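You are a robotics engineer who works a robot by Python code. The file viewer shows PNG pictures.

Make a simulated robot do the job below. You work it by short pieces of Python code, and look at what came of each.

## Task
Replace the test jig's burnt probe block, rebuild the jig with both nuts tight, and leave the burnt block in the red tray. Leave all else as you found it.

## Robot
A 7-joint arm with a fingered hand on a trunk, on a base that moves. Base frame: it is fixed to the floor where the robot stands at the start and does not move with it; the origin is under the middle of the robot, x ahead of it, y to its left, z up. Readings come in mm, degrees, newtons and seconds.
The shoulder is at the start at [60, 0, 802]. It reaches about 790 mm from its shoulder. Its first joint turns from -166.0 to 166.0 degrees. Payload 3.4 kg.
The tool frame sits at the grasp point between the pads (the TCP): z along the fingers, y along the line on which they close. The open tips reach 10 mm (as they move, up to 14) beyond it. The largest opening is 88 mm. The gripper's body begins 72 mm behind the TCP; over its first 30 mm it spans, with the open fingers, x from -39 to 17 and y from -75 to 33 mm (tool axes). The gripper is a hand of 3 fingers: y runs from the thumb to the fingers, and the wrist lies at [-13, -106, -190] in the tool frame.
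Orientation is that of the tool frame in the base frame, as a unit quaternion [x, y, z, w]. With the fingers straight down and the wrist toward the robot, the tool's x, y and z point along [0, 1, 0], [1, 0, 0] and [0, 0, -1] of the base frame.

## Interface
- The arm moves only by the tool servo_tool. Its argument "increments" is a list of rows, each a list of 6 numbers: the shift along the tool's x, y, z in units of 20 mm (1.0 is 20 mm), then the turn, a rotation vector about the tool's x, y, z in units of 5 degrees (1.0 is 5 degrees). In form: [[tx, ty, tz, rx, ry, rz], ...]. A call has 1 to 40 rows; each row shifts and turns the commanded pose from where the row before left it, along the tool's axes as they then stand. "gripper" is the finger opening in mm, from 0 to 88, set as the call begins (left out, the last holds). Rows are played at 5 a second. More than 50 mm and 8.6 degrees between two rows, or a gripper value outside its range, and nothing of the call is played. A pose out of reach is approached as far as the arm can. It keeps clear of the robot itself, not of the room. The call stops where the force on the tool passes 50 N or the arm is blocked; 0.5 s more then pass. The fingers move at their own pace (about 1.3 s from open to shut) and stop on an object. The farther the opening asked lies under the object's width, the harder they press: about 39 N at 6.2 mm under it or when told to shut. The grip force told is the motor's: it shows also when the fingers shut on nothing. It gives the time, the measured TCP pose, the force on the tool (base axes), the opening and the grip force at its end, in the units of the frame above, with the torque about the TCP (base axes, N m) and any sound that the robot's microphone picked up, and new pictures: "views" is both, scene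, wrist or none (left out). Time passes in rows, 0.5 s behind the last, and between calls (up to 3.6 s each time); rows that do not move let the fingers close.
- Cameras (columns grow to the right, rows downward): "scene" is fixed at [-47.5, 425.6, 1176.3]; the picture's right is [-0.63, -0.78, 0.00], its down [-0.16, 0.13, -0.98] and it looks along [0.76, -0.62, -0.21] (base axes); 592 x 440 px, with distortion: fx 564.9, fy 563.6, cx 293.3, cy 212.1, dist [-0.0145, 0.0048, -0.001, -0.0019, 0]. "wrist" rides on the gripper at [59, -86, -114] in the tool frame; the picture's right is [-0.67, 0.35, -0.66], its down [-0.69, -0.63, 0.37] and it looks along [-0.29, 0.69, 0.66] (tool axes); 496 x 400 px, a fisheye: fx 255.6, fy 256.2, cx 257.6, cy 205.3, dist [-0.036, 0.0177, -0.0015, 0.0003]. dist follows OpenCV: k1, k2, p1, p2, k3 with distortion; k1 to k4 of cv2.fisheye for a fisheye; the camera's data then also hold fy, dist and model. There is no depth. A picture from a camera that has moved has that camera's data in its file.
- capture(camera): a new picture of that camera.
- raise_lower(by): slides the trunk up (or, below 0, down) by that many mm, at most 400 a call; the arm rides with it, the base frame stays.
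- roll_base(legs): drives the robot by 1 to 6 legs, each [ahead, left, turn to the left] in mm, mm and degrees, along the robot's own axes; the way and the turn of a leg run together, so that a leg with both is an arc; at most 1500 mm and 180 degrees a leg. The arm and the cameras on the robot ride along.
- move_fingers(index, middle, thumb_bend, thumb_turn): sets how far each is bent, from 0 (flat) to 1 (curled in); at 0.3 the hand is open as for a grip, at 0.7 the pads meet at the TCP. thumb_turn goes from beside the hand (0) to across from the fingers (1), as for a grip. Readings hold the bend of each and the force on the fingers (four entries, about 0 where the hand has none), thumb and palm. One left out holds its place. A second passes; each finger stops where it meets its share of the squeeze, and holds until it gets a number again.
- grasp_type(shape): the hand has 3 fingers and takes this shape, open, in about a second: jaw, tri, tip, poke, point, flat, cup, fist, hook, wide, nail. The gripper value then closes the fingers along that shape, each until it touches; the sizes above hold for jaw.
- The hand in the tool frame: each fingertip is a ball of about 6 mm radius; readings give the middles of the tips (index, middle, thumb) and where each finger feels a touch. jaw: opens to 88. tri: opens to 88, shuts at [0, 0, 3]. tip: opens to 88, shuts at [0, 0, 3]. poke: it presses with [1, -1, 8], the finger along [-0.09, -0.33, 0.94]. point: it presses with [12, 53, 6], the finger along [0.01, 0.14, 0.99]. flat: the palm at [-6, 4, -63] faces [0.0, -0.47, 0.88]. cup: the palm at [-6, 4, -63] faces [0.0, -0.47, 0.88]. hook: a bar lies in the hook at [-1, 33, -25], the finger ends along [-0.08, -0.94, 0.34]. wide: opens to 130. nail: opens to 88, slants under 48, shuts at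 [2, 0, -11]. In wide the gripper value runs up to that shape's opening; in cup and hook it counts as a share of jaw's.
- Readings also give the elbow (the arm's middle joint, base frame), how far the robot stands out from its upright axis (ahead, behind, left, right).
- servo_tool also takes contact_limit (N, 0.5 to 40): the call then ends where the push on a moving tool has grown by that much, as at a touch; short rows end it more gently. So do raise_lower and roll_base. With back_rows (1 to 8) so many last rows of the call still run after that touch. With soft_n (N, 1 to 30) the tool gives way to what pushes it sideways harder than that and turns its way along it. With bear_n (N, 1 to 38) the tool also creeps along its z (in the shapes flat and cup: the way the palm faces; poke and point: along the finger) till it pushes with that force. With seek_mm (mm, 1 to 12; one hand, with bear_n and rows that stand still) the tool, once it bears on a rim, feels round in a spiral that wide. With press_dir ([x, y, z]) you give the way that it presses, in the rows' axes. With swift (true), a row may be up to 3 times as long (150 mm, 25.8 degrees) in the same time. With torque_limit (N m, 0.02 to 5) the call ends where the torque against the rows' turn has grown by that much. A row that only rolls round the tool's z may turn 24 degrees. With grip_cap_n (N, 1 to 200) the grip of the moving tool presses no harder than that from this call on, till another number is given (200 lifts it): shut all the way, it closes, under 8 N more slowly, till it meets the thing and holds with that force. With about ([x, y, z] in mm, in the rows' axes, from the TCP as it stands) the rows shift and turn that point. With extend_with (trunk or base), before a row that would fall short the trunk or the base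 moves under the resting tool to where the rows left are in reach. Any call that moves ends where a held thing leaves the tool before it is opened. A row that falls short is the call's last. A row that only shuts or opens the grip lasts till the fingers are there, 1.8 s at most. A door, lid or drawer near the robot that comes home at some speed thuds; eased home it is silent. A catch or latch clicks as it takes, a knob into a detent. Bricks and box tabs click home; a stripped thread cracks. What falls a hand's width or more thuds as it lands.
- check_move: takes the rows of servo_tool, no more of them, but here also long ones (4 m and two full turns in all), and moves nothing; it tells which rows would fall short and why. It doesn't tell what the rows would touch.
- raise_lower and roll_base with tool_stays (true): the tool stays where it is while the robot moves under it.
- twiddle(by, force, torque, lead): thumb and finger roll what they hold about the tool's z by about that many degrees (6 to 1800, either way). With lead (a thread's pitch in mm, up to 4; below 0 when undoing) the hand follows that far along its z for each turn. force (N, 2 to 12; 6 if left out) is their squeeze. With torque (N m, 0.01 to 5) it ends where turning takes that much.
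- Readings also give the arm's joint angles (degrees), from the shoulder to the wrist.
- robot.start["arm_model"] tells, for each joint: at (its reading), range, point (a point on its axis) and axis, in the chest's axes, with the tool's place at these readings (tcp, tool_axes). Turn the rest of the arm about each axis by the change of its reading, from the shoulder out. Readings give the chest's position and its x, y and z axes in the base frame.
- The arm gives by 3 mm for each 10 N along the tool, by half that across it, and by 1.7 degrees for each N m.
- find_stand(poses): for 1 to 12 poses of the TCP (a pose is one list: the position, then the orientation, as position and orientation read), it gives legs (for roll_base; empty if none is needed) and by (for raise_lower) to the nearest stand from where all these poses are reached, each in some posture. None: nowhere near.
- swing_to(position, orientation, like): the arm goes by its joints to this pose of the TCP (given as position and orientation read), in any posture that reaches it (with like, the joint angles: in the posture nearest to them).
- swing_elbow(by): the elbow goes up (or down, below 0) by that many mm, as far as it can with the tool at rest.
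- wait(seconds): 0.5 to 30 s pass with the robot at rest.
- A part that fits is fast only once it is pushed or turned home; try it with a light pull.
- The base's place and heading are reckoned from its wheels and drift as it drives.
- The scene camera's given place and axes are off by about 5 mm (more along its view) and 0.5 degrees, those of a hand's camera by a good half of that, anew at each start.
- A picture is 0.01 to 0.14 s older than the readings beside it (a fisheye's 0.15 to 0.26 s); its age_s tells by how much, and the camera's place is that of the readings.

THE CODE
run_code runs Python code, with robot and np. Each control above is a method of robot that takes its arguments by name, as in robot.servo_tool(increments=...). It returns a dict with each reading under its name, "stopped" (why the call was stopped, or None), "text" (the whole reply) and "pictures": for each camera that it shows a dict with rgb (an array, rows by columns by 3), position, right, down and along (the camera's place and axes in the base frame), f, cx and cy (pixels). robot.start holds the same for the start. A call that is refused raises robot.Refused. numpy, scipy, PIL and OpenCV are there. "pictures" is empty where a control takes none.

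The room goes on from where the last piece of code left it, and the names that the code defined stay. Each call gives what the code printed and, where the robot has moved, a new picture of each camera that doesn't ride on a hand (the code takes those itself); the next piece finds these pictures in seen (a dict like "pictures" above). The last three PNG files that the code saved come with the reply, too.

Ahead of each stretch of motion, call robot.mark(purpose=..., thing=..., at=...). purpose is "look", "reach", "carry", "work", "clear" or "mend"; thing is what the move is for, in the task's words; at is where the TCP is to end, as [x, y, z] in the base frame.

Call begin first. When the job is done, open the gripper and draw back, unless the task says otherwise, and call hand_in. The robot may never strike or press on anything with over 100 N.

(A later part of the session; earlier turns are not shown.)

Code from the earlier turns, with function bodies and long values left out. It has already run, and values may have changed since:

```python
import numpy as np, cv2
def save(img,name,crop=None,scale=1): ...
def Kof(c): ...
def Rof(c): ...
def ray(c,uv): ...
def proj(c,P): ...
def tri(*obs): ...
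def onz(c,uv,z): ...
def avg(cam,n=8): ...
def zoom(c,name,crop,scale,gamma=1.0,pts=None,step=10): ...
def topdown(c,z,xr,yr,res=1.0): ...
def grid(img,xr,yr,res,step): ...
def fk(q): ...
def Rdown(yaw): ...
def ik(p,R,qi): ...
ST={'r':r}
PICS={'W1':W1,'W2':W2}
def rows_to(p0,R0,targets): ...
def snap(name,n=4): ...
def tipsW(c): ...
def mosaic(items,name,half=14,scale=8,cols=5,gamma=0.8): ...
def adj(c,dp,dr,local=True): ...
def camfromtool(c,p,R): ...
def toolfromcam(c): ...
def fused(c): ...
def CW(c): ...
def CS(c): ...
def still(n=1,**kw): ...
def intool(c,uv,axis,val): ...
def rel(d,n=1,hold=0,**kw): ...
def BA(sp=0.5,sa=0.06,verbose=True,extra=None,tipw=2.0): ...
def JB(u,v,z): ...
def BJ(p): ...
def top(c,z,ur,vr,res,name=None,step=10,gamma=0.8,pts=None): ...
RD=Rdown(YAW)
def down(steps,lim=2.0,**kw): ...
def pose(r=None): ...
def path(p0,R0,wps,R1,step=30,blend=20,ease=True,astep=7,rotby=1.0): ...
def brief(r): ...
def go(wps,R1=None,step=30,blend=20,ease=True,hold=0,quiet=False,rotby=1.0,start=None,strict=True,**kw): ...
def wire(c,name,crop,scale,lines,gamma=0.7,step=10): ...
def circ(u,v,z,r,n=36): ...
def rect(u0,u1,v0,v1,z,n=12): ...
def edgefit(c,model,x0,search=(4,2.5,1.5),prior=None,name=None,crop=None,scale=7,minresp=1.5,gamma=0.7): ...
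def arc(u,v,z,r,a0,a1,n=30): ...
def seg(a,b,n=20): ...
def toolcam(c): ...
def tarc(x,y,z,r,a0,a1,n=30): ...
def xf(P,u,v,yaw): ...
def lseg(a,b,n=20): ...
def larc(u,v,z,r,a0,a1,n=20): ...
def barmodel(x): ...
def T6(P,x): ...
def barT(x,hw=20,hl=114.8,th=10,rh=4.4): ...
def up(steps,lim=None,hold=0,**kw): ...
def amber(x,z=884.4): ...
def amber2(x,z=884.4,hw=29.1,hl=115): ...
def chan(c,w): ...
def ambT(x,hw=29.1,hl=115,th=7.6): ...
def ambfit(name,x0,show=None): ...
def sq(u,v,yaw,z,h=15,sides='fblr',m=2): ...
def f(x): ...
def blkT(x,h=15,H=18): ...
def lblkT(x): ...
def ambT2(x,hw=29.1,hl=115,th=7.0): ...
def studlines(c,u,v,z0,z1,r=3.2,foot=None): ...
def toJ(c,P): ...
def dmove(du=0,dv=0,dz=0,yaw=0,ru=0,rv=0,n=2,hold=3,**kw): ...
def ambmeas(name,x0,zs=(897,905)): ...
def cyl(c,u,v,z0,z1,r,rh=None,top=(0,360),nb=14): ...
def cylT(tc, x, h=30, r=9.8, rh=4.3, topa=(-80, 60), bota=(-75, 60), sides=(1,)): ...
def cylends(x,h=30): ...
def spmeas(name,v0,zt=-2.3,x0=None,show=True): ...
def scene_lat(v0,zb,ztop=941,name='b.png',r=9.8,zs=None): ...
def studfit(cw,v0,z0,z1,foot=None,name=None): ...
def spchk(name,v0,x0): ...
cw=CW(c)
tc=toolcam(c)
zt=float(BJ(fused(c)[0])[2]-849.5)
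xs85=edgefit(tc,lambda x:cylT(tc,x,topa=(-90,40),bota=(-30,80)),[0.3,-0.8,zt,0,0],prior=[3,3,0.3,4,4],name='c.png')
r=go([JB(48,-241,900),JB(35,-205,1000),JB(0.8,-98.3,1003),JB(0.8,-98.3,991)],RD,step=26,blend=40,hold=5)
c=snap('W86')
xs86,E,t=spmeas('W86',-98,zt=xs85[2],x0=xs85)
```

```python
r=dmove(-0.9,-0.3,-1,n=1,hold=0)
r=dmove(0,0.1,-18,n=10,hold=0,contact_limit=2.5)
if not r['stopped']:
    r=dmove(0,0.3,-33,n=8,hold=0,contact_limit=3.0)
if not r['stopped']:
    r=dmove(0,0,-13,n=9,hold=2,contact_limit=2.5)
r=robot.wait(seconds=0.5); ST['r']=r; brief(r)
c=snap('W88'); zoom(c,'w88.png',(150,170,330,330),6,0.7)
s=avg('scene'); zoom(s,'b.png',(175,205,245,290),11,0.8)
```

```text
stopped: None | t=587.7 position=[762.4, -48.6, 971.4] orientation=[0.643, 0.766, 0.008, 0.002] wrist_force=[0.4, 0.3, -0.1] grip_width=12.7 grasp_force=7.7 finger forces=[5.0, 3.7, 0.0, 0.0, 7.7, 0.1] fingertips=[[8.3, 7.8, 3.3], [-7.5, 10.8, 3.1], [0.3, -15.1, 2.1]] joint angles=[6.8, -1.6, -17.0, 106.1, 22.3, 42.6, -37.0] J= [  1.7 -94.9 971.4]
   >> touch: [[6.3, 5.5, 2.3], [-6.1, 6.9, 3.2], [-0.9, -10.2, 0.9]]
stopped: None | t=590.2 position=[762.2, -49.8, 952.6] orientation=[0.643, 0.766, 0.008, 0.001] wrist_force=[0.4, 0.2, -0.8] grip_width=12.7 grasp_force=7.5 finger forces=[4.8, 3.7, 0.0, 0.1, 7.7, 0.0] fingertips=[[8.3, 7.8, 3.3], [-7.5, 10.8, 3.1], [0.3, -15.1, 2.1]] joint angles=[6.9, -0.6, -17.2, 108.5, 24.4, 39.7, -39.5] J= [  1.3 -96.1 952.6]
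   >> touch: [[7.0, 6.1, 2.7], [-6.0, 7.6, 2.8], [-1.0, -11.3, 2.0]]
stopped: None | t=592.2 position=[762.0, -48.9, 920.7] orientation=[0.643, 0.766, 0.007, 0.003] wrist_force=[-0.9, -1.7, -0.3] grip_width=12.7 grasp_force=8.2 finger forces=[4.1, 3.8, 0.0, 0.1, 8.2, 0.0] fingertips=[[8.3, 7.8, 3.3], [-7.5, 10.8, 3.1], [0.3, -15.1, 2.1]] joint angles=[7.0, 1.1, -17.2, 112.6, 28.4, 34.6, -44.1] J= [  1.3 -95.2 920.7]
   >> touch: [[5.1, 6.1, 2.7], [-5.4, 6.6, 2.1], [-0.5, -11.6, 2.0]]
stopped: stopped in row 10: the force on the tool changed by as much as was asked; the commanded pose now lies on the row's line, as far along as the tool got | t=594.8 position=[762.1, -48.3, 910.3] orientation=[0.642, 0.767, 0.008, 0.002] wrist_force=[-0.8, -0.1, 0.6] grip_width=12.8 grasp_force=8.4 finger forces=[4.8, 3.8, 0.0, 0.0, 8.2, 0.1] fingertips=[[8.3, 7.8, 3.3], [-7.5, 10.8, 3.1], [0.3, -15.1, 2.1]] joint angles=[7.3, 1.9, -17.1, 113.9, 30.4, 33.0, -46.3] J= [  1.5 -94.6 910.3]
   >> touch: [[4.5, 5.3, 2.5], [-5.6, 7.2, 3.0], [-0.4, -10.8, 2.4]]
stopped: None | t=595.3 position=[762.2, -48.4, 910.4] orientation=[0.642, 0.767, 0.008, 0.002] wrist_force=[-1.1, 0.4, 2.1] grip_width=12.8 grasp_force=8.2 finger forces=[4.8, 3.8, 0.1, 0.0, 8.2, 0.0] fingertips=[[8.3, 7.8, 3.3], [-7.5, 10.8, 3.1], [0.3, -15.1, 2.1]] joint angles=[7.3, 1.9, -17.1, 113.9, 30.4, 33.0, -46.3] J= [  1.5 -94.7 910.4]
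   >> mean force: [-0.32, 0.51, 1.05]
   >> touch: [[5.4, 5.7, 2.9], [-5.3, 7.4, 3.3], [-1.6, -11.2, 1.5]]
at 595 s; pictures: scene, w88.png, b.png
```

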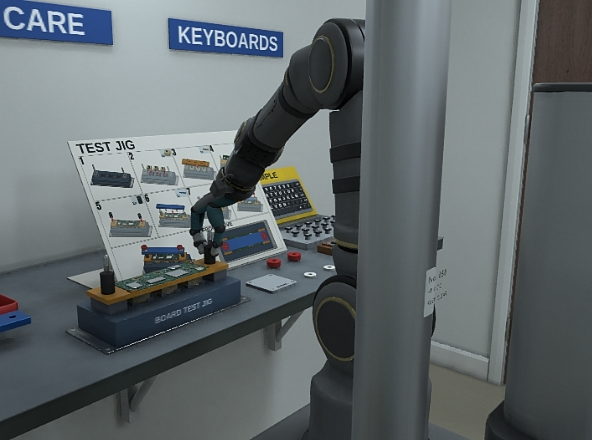

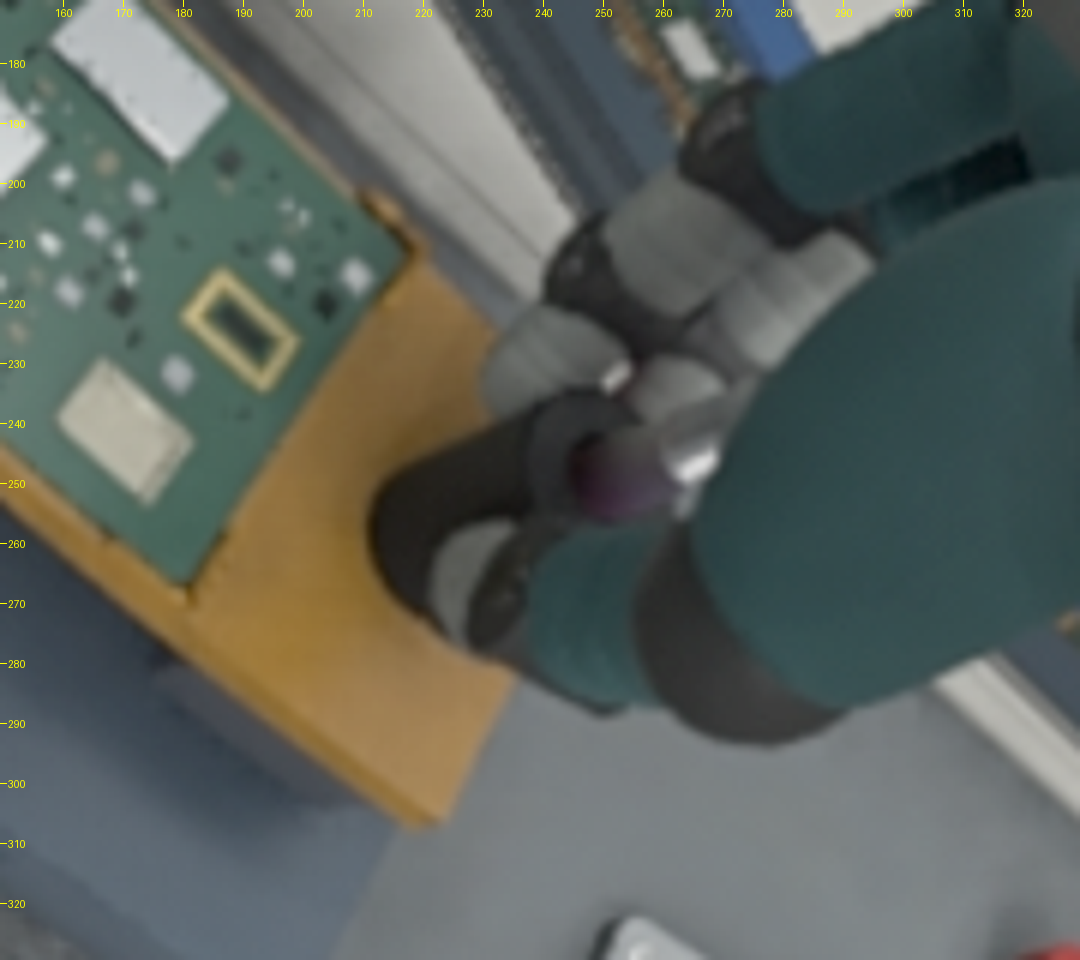

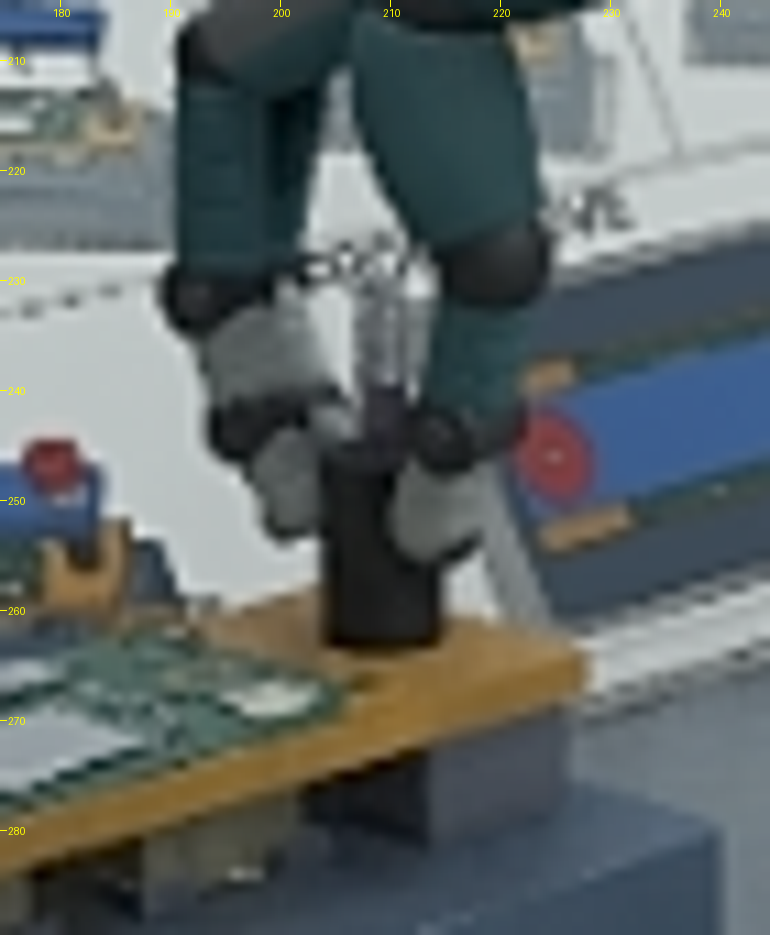

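```python
robot.mark(purpose='clear',thing='right spacer',at=JB(1,-96,965).tolist())
r=robot.grasp_type(shape='jaw'); ST['r']=r; brief(r)
robot.mark(purpose='reach',thing='blue bar',at=JB(83.5,299.5,852.5).tolist())
r=go([JB(1,-96,985),JB(45,200,985),JB(83.5,299.5,935),JB(83.5,299.5,878)],RD,step=30,blend=25,hold=5,gripper=56,grip_cap_n=14)
c=snap('W89'); tc=toolcam(c); p,R=fused(c); j=BJ(p)
x0=[299.5-j[1],83.5-j[0],j[2]-853.8,0,0,0]
xb89=edgefit(tc,barT,x0,prior=[5,5,0.5,1,1,3],search=(5,3,1.5,1))
wire(tc,'a.png',(40,60,390,400),3.2,barT(xb89))
print(toJ(c,T6(np.array([[0,0,0],[98,0,0],[-98,0,0.]]),xb89)))
s=avg('scene'); PICS['S89']=s; zoom(s,'b.png',(70,225,245,335),6.5,0.8)
```

```text
stopped: None | t=596.2 position=[762.3, -48.4, 909.9] orientation=[0.642, 0.767, 0.008, 0.002] wrist_force=[-0.6, 0.2, 0.2] grip_width=82.2 grasp_force=0.0 finger forces=[0.0, 0.1, 0.1, 0.1, 0.0, 0.0] fingertips=[[6.3, 45.6, 2.6], [-9.8, 46.0, 4.0], [0.2, -48.5, 2.8]] joint angles=[7.3, 1.9, -17.1, 113.9, 30.5, 33.0, -46.4] J= [  1.6 -94.7 909.9]
stopped: None | t=602.1 position=[773.0, 352.8, 877.7] orientation=[0.644, 0.765, 0.0, -0.001] wrist_force=[0.5, 0.1, 0.0] grip_width=57.1 grasp_force=0.0 finger forces=[0.1, 0.0, 0.0, 0.0, 0.0, 0.0] fingertips=[[4.5, 33.8, 4.4], [-8.7, 33.7, 2.9], [-0.1, -34.1, 2.9]] joint angles=[-27.1, 30.8, 9.5, 81.0, -37.1, 41.9, 55.2] J= [ 82.  298.5 877.7]
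   >> mean force: [-0.07, 0.06, -0.13]
   err [-0.6 -2.2 -0.3] ang [ 0.06  0.09 -0.18] J [ 82.5 297.5 877.7]
   fit [ 0.24  0.68 22.89  0.17  0.02 -0.58] n 131 / 132 med 0.1
[[ 83.19 297.75 854.76]
 [ 82.51 395.74 854.91]
 [ 83.87 199.75 854.61]]
at 602 s; pictures: scene, a.png, b.png
```

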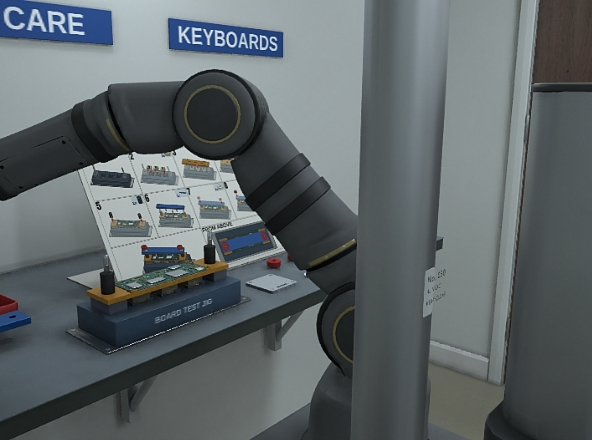

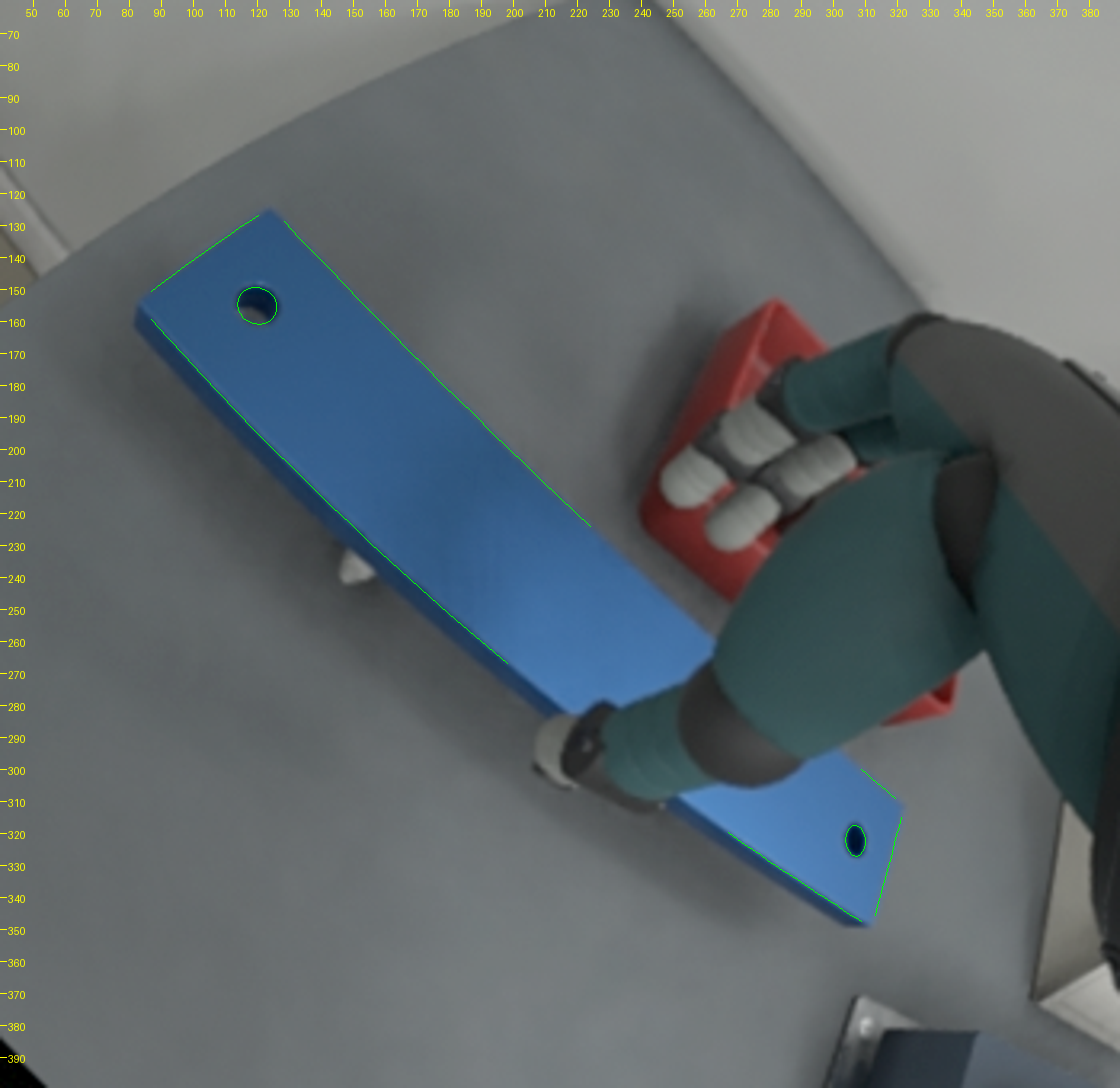

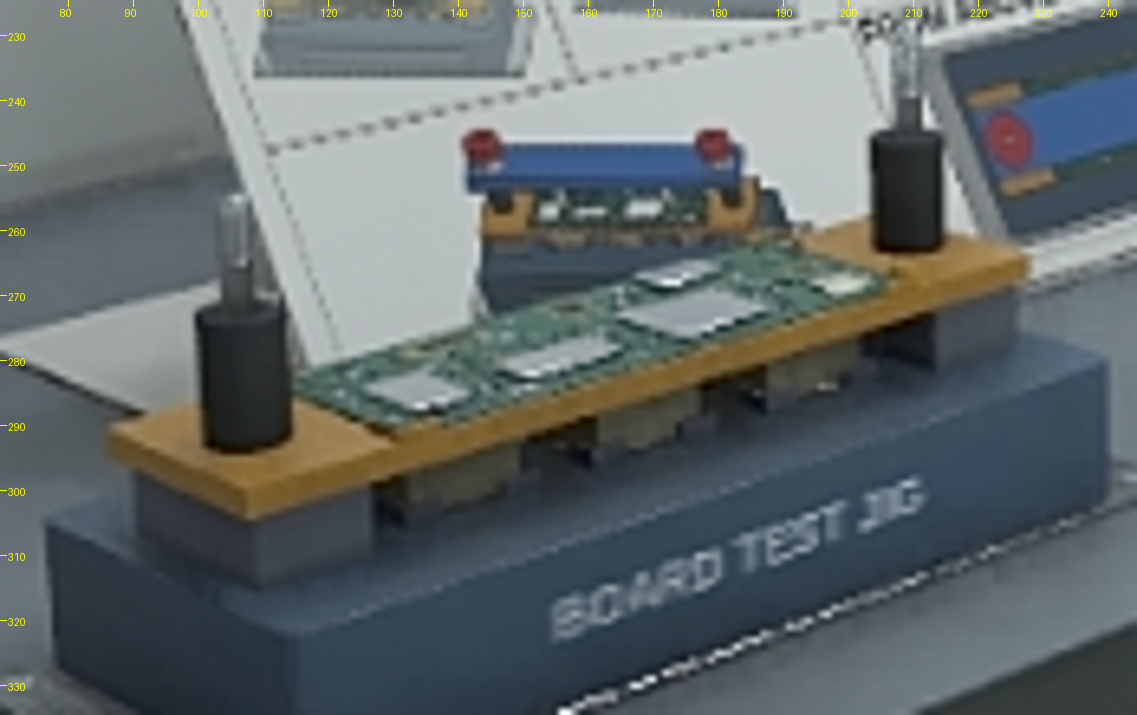

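```python
dmove(1.0,0.0,-24.2,yaw=0.4,n=4,hold=3)
c=snap('W90'); tc=toolcam(c)
xb90=edgefit(tc,barT,[-0.5,-0.5,-1.2,0,0,0],prior=[5,5,1,1,1,3],search=(5,3,1.5,1))
if abs(xb90[0]+1.2)<1.6 and abs(xb90[1]+0.7)<1.6:
    r=still(4,gripper=0,grip_cap_n=14)
    c=snap('W91'); tc=toolcam(c)
    xb91=edgefit(tc,barT,xb90,prior=[5,5,1,1,1,3],search=(5,3,1.5,1)); wire(tc,'a.png',(40,60,390,400),3.2,barT(xb91))
```

```text
stopped: None | t=603.6 position=[774.0, 353.1, 854.3] orientation=[0.64, 0.768, 0.0, -0.001] wrist_force=[0.5, -0.6, -0.7] grip_width=57.1 grasp_force=0.1 finger forces=[0.0, 0.0, 0.0, 0.0, 0.0, 0.0] fingertips=[[4.5, 33.8, 4.4], [-8.7, 33.7, 2.9], [-0.1, -34.1, 2.9]] joint angles=[-27.7, 32.3, 8.2, 83.2, -38.7, 38.4, 57.3] J= [ 83.1 298.6 854.3]
   >> mean force: [0.08, -0.25, 0.14]
   fit [ 1.02  0.45 -0.13  0.08  0.08 -0.07] n 128 / 132 med 0.1
at 604 s; pictures: scene
```

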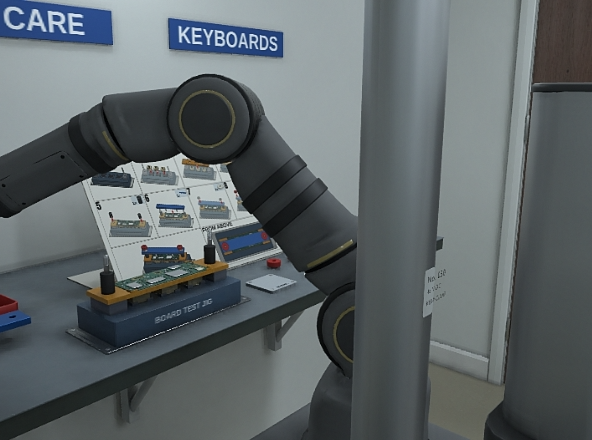

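```python
dmove(0.8,1.7,-0.8,n=1,hold=1)
r=still(4,gripper=0,grip_cap_n=14)
c=snap('W91'); tc=toolcam(c)
xb91=edgefit(tc,barT,[-1,-0.7,-1,0,0,0],prior=[5,5,1,1,1,3],search=(5,3,1.5,1)); wire(tc,'a.png',(40,60,390,400),3.2,barT(xb91))
```

```text
stopped: None | t=604.2 position=[774.8, 356.5, 853.4] orientation=[0.64, 0.768, 0.0, -0.001] wrist_force=[0.5, 0.6, 0.4] grip_width=57.1 grasp_force=0.1 finger forces=[0.0, 0.1, 0.0, 0.1, 0.0, 0.0] fingertips=[[4.5, 33.8, 4.4], [-8.7, 33.7, 2.9], [-0.1, -34.1, 2.9]] joint angles=[-28.0, 32.8, 8.2, 82.5, -38.8, 38.7, 57.4] J= [ 84.5 301.8 853.4]
stopped: None | t=606.3 position=[775.2, 356.7, 853.3] orientation=[0.64, 0.768, 0.0, 0.0] wrist_force=[0.9, -0.5, -0.5] grip_width=33.8 grasp_force=14.0 finger forces=[8.3, 5.2, 0.0, 0.0, 12.2, 0.1] fingertips=[[4.6, 21.5, 4.6], [-9.1, 22.5, 4.1], [-0.6, -25.9, 1.8]] joint angles=[-28.1, 32.8, 8.2, 82.4, -38.8, 38.7, 57.5] J= [ 84.9 301.9 853.3]
   >> mean force: [0.74, 0.11, 0.3]
   >> touch: [[5.4, 18.5, 3.9], [-9.0, 18.6, 3.9], [-0.1, -21.7, 2.2]]
   fit [-1.86 -0.96 -0.78  0.22  0.12 -0.11] n 130 / 132 med 0.1
at 606 s; pictures: scene, a.png
```

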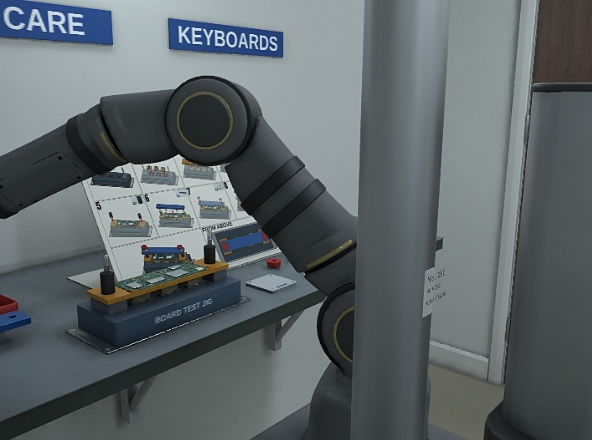

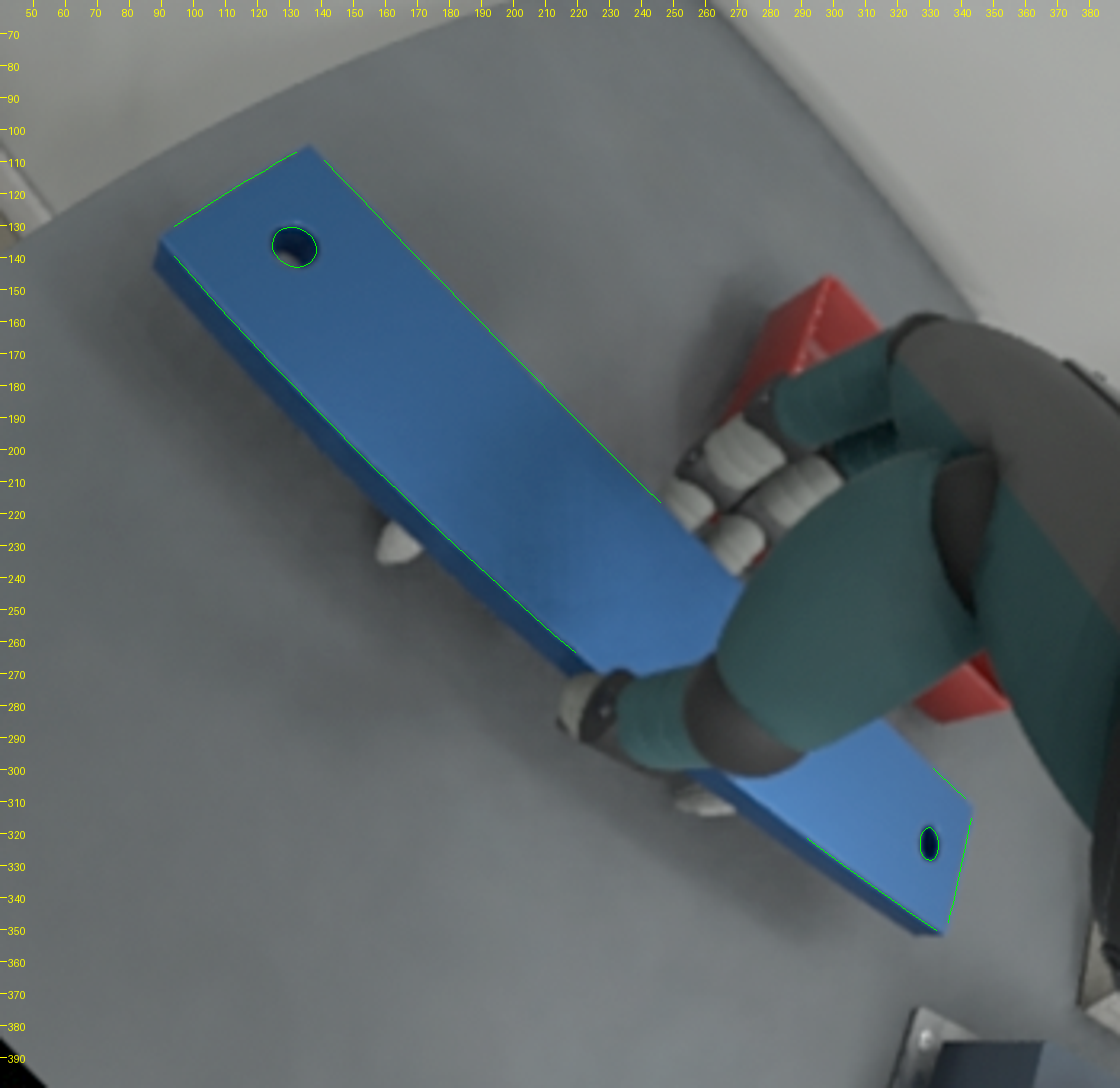

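```python
robot.mark(purpose='carry',thing='blue bar',at=JB(1,1.9,924).tolist())
r=go([JB(84.5,301.5,900),JB(60,285,1008),JB(1,1.9,1008),JB(1,1.9,998)],RD,step=20,blend=40,hold=6)
def barmeas(name,x0,tops=True,show=True):
    c=snap(name); tc=toolcam(c); cw=CW(c)
    x=edgefit(tc,barT,x0,prior=[5,5,1,2,3,3],search=(5,3,1.5,1))
    H=toJ(c,T6(np.array([[98,0,10],[-98,0,10.]]),x)); print('hole bottoms',H.tolist(),'TCP',BJ(fused(c)[0]))
    L=[P@fused(c)[1].T+fused(c)[0] for P in barT(x)]
    out=[]
    for v0 in (98,-98):
        if tops:
            t=edgefit(cw,lambda x:[arc(x[0],x[1],943,x[2],0,360)],[0,v0,3.0],search=(3,2,1.5,1)); L.append(arc(t[0],t[1],943,t[2],0,360))
        def m(x):
            A=cyl(cw,x[0],x[1],884.4,914.4 if tops else 905,9.75); return A[:3]
        sp=edgefit(cw,m,[0,v0],search=(3,2,1.5,1)); L+=m(sp); out.append(sp)
    if show: wire(cw,'a.png',(40,80,380,390),3.3,L)
    return x,H,np.array(out)
xb92,H92,SP92=barmeas('W92',xb91)
```

```text
stopped: None | t=612.8 position=[744.2, 45.4, 998.7] orientation=[0.642, 0.767, -0.002, 0.0] wrist_force=[-0.6, -0.3, -2.8] grip_width=32.9 grasp_force=13.6 finger forces=[8.2, 4.7, 0.0, 0.0, 13.0, 0.1] fingertips=[[5.1, 21.8, 2.5], [-8.6, 22.5, 3.8], [0.2, -25.7, 3.6]] joint angles=[-0.3, -7.9, -7.1, 107.3, 5.5, 44.1, -10.8] J= [  0.2   0.8 998.7]
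   >> mean force: [0.29, -0.07, -2.37]
   >> touch: [[5.0, 18.5, 3.6], [-8.8, 19.1, 3.0], [-0.3, -20.7, 2.9]]
   err [-0.1 -1.8  0.1] ang [-0.13  0.14  0.06] J [  0.6   0.2 998.1]
   fit [-1.27 -1.05 -0.11 -0.29  1.31  1.14] n 130 / 132 med 0.16
hole bottoms [[1.44, 97.06, 990.26], [-2.27, -98.86, 986.15]] TCP [  0.6   0.2 998.1]
   fit [-0.03 97.54  2.85] n 26 / 30 med 0.13
   fit [-0.45 97.94] n 38 / 38 med 0.1
   fit [ -0.09 -97.7    2.86] n 30 / 30 med 0.1
   fit [  1.12 -98.3 ] n 38 / 38 med 0.12
at 613 s; pictures: scene, a.png
```

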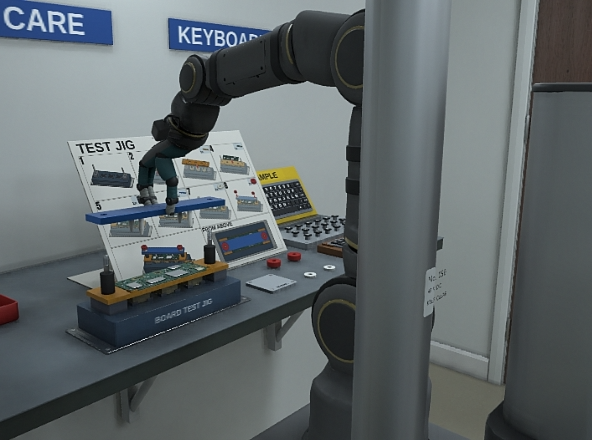

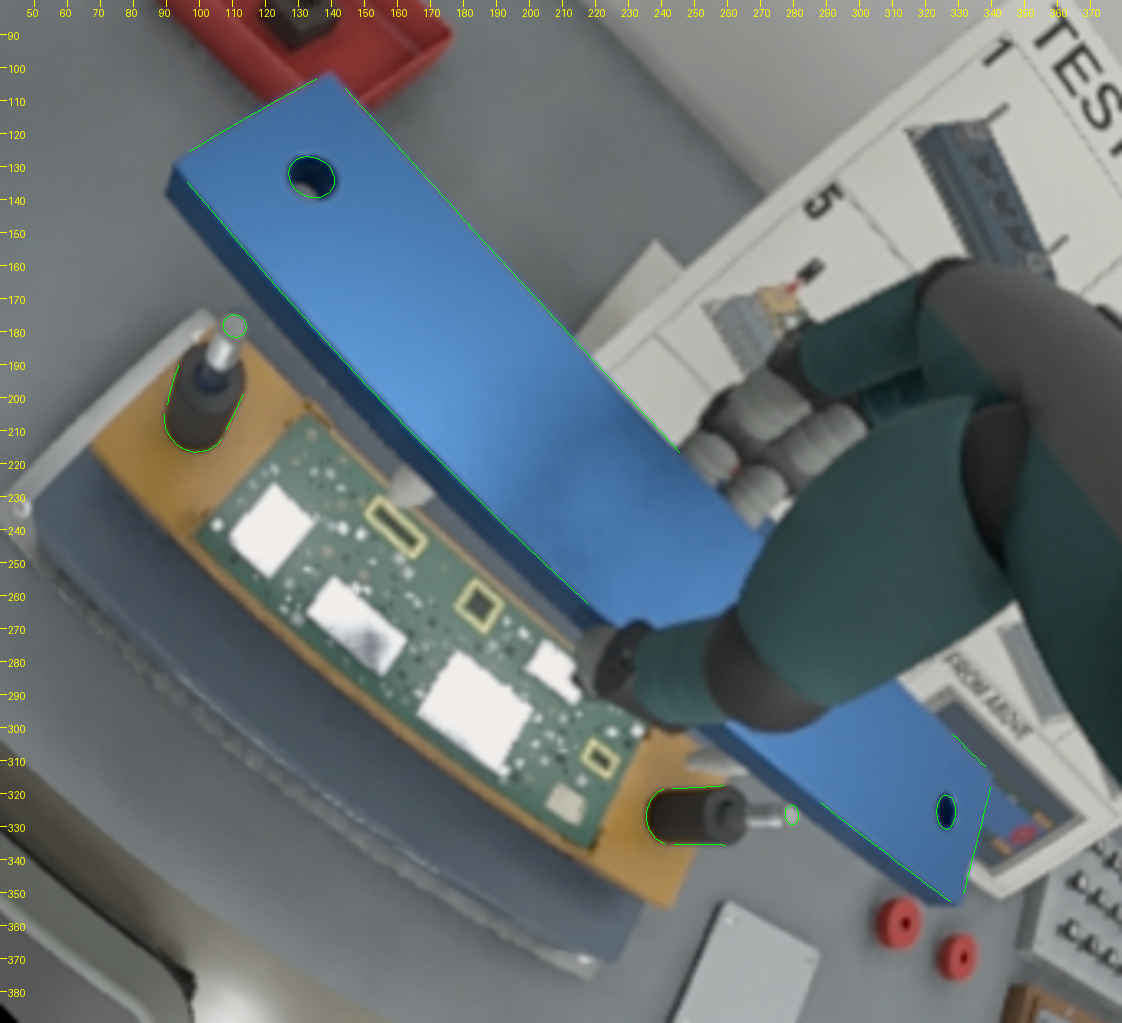

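```python
dmove(0.4,0.8,-39,n=6,hold=4)
x=xb92; XS=[]
for i in range(4):
    r=robot.wait(seconds=0.5+0.1*(i%3)); ST['r']=r
    c=snap('tmp'); x=edgefit(toolcam(c),barT,x,prior=[5,5,1,2,3,3],search=(5,3,1.5,1)); XS.append(x)
def barmeas2(name,x0):
    c=snap(name); tc=toolcam(c); cw=CW(c)
    x=edgefit(tc,barT,x0,prior=[5,5,1,2,3,3],search=(5,3,1.5,1))
    H=toJ(c,T6(np.array([[98,0,10],[-98,0,10.]]),x)); print('hole bottoms',H.tolist(),'TCP',BJ(fused(c)[0]))
    L=[P@fused(c)[1].T+fused(c)[0] for P in barT(x)]; out=[]
    for v0 in (98,-98):
        def m(x): return cyl(cw,x[0],x[1],884.4,902,9.75)[:3]
        sp=edgefit(cw,m,[0,v0],search=(3,2,1.5,1)); L+=m(sp); out.append(sp)
    st=np.array(out)+np.array([[-0.03,97.54],[-0.09,-97.7]])*0.5+np.array([[0.0,97.8],[0.4,-98.0]])*0.5-SP92
    print('studs',st.round(2).tolist(),'hole-stud',(H[:,:2]-st).round(2).tolist())
    wire(cw,'a.png',(40,80,380,390),3.3,L); return x,H,st
xb93,H,st=barmeas2('W93',x)
s=avg('scene'); PICS['S93']=s; zoom(s,'b.png',(75,205,235,305),7,0.8)
```

```text
stopped: None | t=614.9 position=[744.8, 47.4, 960.4] orientation=[0.642, 0.767, -0.002, 0.0] wrist_force=[-0.2, -0.9, -2.5] grip_width=32.9 grasp_force=13.9 finger forces=[8.2, 4.8, 0.1, 0.0, 13.0, 0.0] fingertips=[[5.1, 21.8, 2.5], [-8.6, 22.5, 3.8], [0.2, -25.7, 3.6]] joint angles=[-0.5, -6.6, -7.2, 113.2, 6.5, 37.0, -12.0] J= [  1.1   2.7 960.4]
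   >> mean force: [0.19, -0.15, -2.58]
   >> touch: [[4.8, 18.1, 2.5], [-9.1, 18.6, 3.1], [0.2, -20.7, 3.4]]
   fit [-1.57 -0.93  0.09 -0.38  1.24  0.35] n 125 / 132 med 0.12
   fit [-1.61 -0.94  0.09 -0.37  1.25  0.34] n 126 / 132 med 0.12
   fit [-1.74 -1.01  0.   -0.31  1.36  0.27] n 128 / 132 med 0.11
   fit [-1.87 -1.05 -0.03 -0.2   1.43  0.22] n 127 / 132 med 0.13
   fit [-1.65 -0.97  0.07 -0.31  1.3   0.32] n 127 / 132 med 0.11
hole bottoms [[1.28, 98.66, 952.2], [0.47, -97.3, 948.22]] TCP [  1.8   2.1 960.3]
   fit [-0.41 98.9 ] n 38 / 38 med 0.09
   fit [  1.25 -98.03] n 34 / 38 med 0.1
studs [[0.03, 98.63], [0.29, -97.58]] hole-stud [[1.25, 0.03], [0.18, 0.28]]
at 617 s; pictures: scene, a.png, b.png
```

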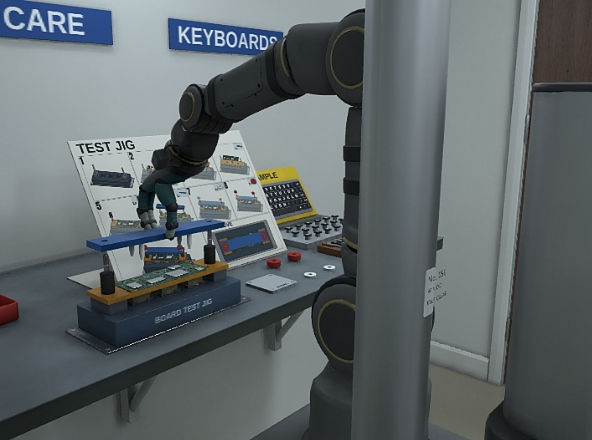

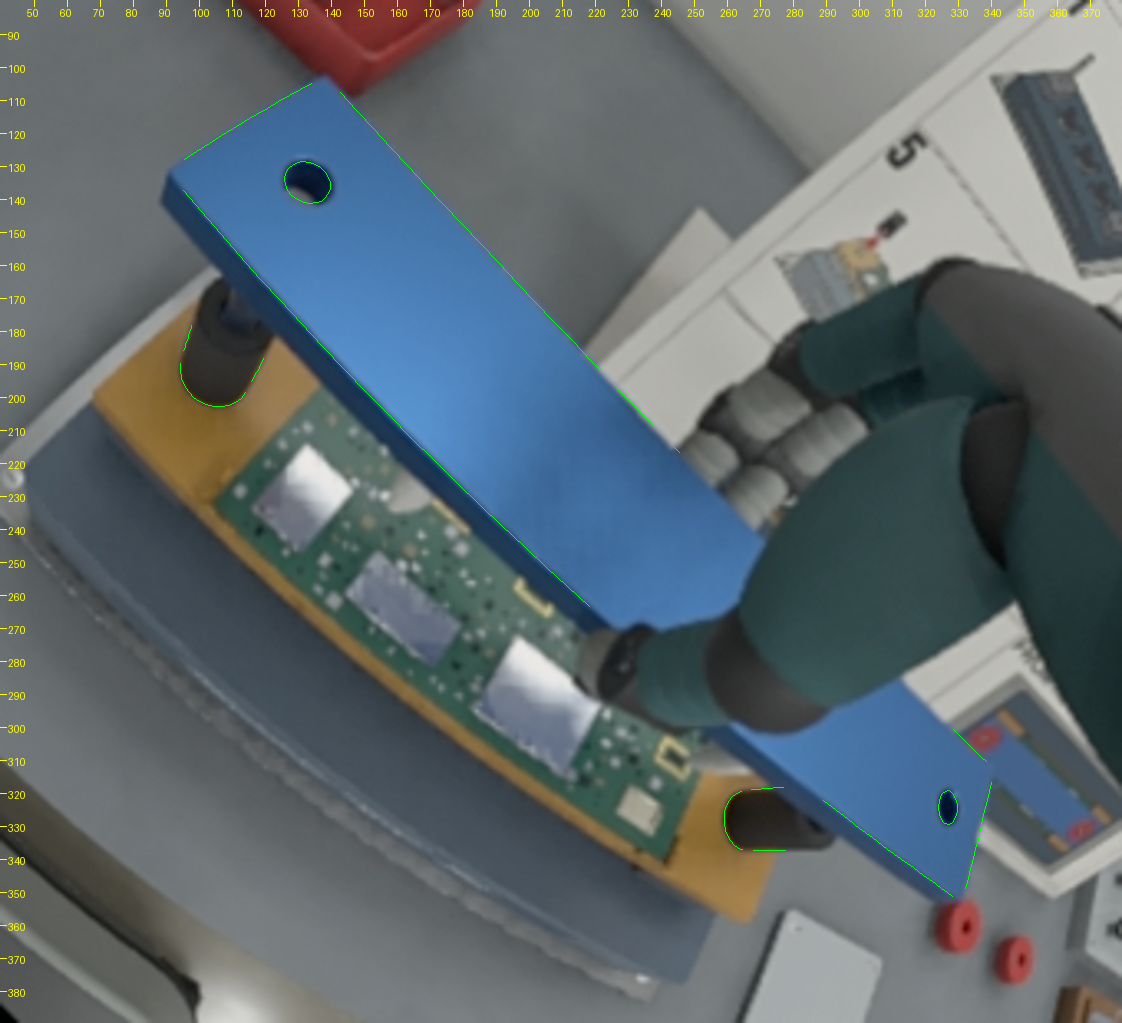

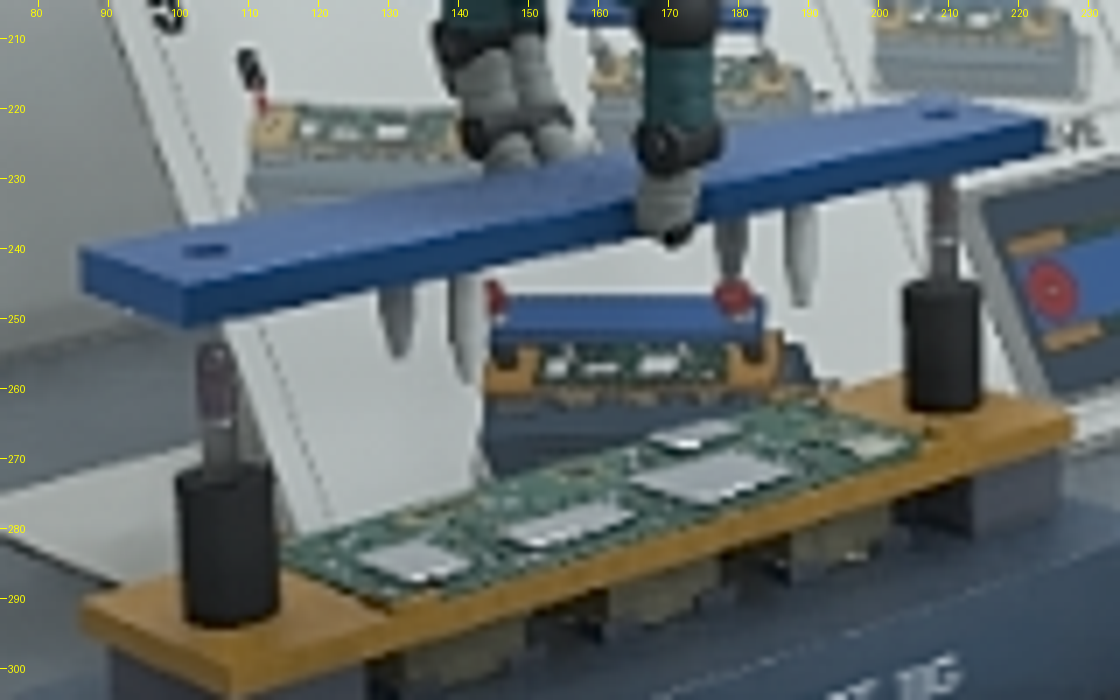

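```python
dmove(-0.7,0.0,-3.5,yaw=0.3,ru=-1.15,n=2,hold=4)
xb94,H,st=barmeas2('W94',xb93)
s=avg('scene'); PICS['S94']=s; zoom(s,'b.png',(75,205,235,305),7,0.8)
```

```text
stopped: None | t=618.5 position=[744.4, 47.1, 955.3] orientation=[0.642, 0.766, -0.007, 0.006] wrist_force=[0.1, -0.4, -3.1] grip_width=32.9 grasp_force=13.5 finger forces=[8.3, 4.7, 0.0, 0.0, 13.0, 0.0] fingertips=[[5.1, 21.8, 2.5], [-8.6, 22.5, 3.8], [0.2, -25.7, 3.6]] joint angles=[-0.5, -6.9, -6.6, 114.0, 4.9, 36.3, -10.8] J= [  0.6   2.4 955.3]
   >> mean force: [-0.16, 0.15, -2.59]
   >> touch: [[4.9, 19.2, 2.6], [-9.5, 18.6, 2.6], [0.3, -21.1, 2.7]]
   fit [-1.57 -0.89  0.12 -0.49  1.33  0.36] n 126 / 132 med 0.11
hole bottoms [[0.32, 98.11, 946.2], [-0.77, -97.88, 945.26]] TCP [  0.6   1.6 955.8]
   fit [-0.43 98.2 ] n 38 / 38 med 0.01
   fit [  1.04 -97.81] n 30 / 38 med 0.09
studs [[0.01, 97.93], [0.08, -97.36]] hole-stud [[0.31, 0.18], [-0.85, -0.52]]
at 619 s; pictures: scene, a.png, b.png
```

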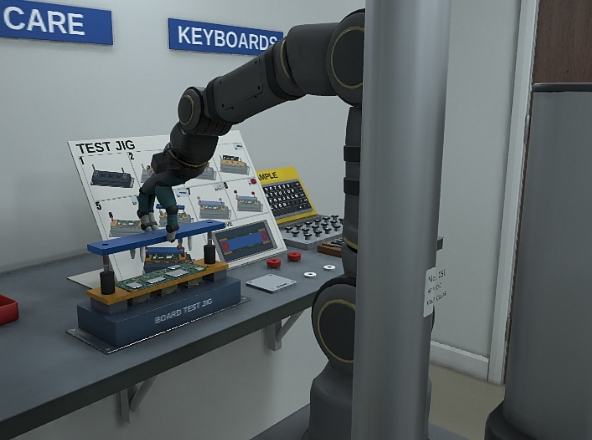

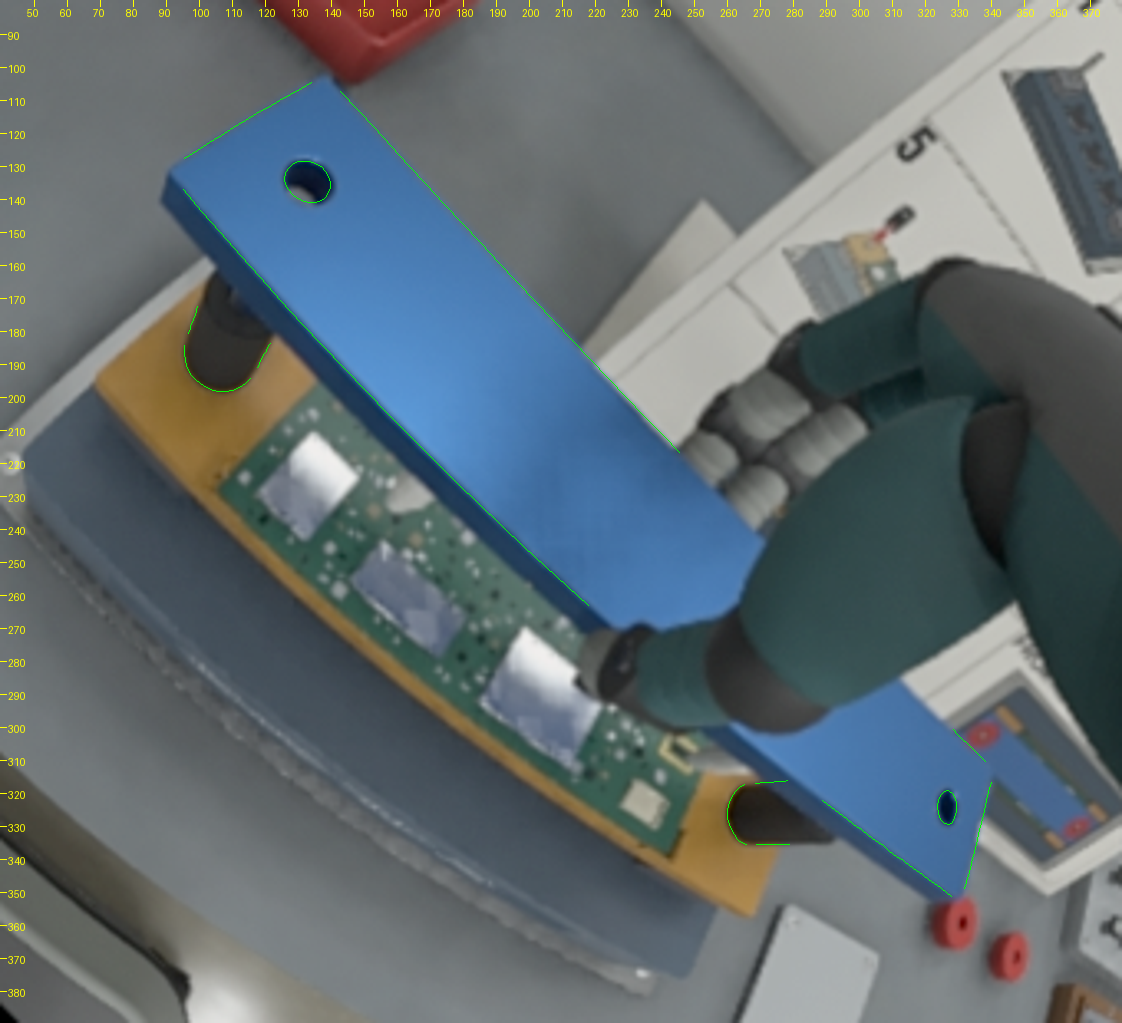

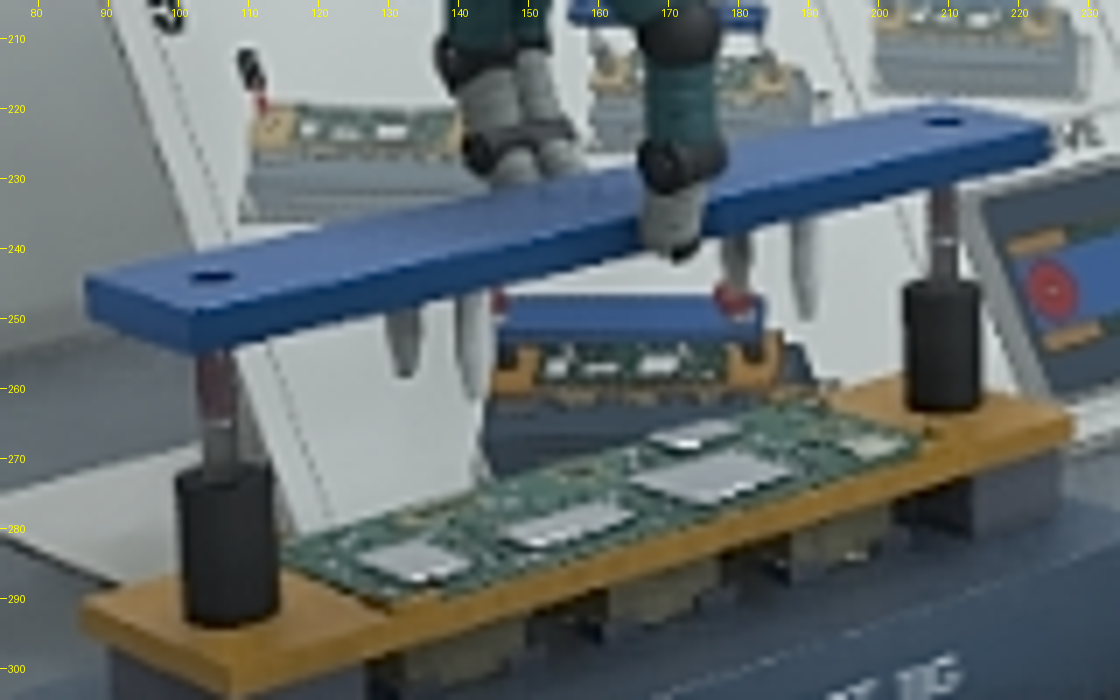

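```python
r=dmove(0.2,0.2,-12.5,yaw=0.15,n=9,hold=3,contact_limit=2.0)
c=snap('W95'); xb95=edgefit(toolcam(c),barT,xb94,prior=[5,5,1,2,3,3],search=(5,3,1.5,1))
print(toJ(c,T6(np.array([[98,0,0],[-98,0,0.]]),xb95)))
zoom(c,'a.png',(110,112,155,157),18,0.7); zoom(c,'b.png',(305,300,350,345),18,0.7)
```

```text
stopped: None | t=621.1 position=[743.6, 47.6, 941.8] orientation=[0.639, 0.769, -0.007, 0.007] wrist_force=[0.5, -0.7, -1.9] grip_width=32.9 grasp_force=13.5 finger forces=[8.4, 4.8, 0.0, 0.1, 13.0, 0.1] fingertips=[[5.1, 21.8, 2.5], [-8.6, 22.5, 3.8], [0.2, -25.7, 3.6]] joint angles=[-0.6, -6.2, -7.0, 115.8, 6.0, 33.8, -12.5] J= [ -0.1   3.1 941.8]
   >> mean force: [-0.3, 0.29, -2.22]
   >> touch: [[4.8, 19.6, 2.9], [-8.8, 18.9, 2.9], [-0.1, -20.8, 2.5]]
   fit [-2.39 -1.41 -0.41  0.47  1.68 -0.12] n 122 / 132 med 0.11
[[ -1.95  97.65 944.16]
 [  0.17 -98.33 942.3 ]]
at 621 s; pictures: scene, a.png, b.png
```

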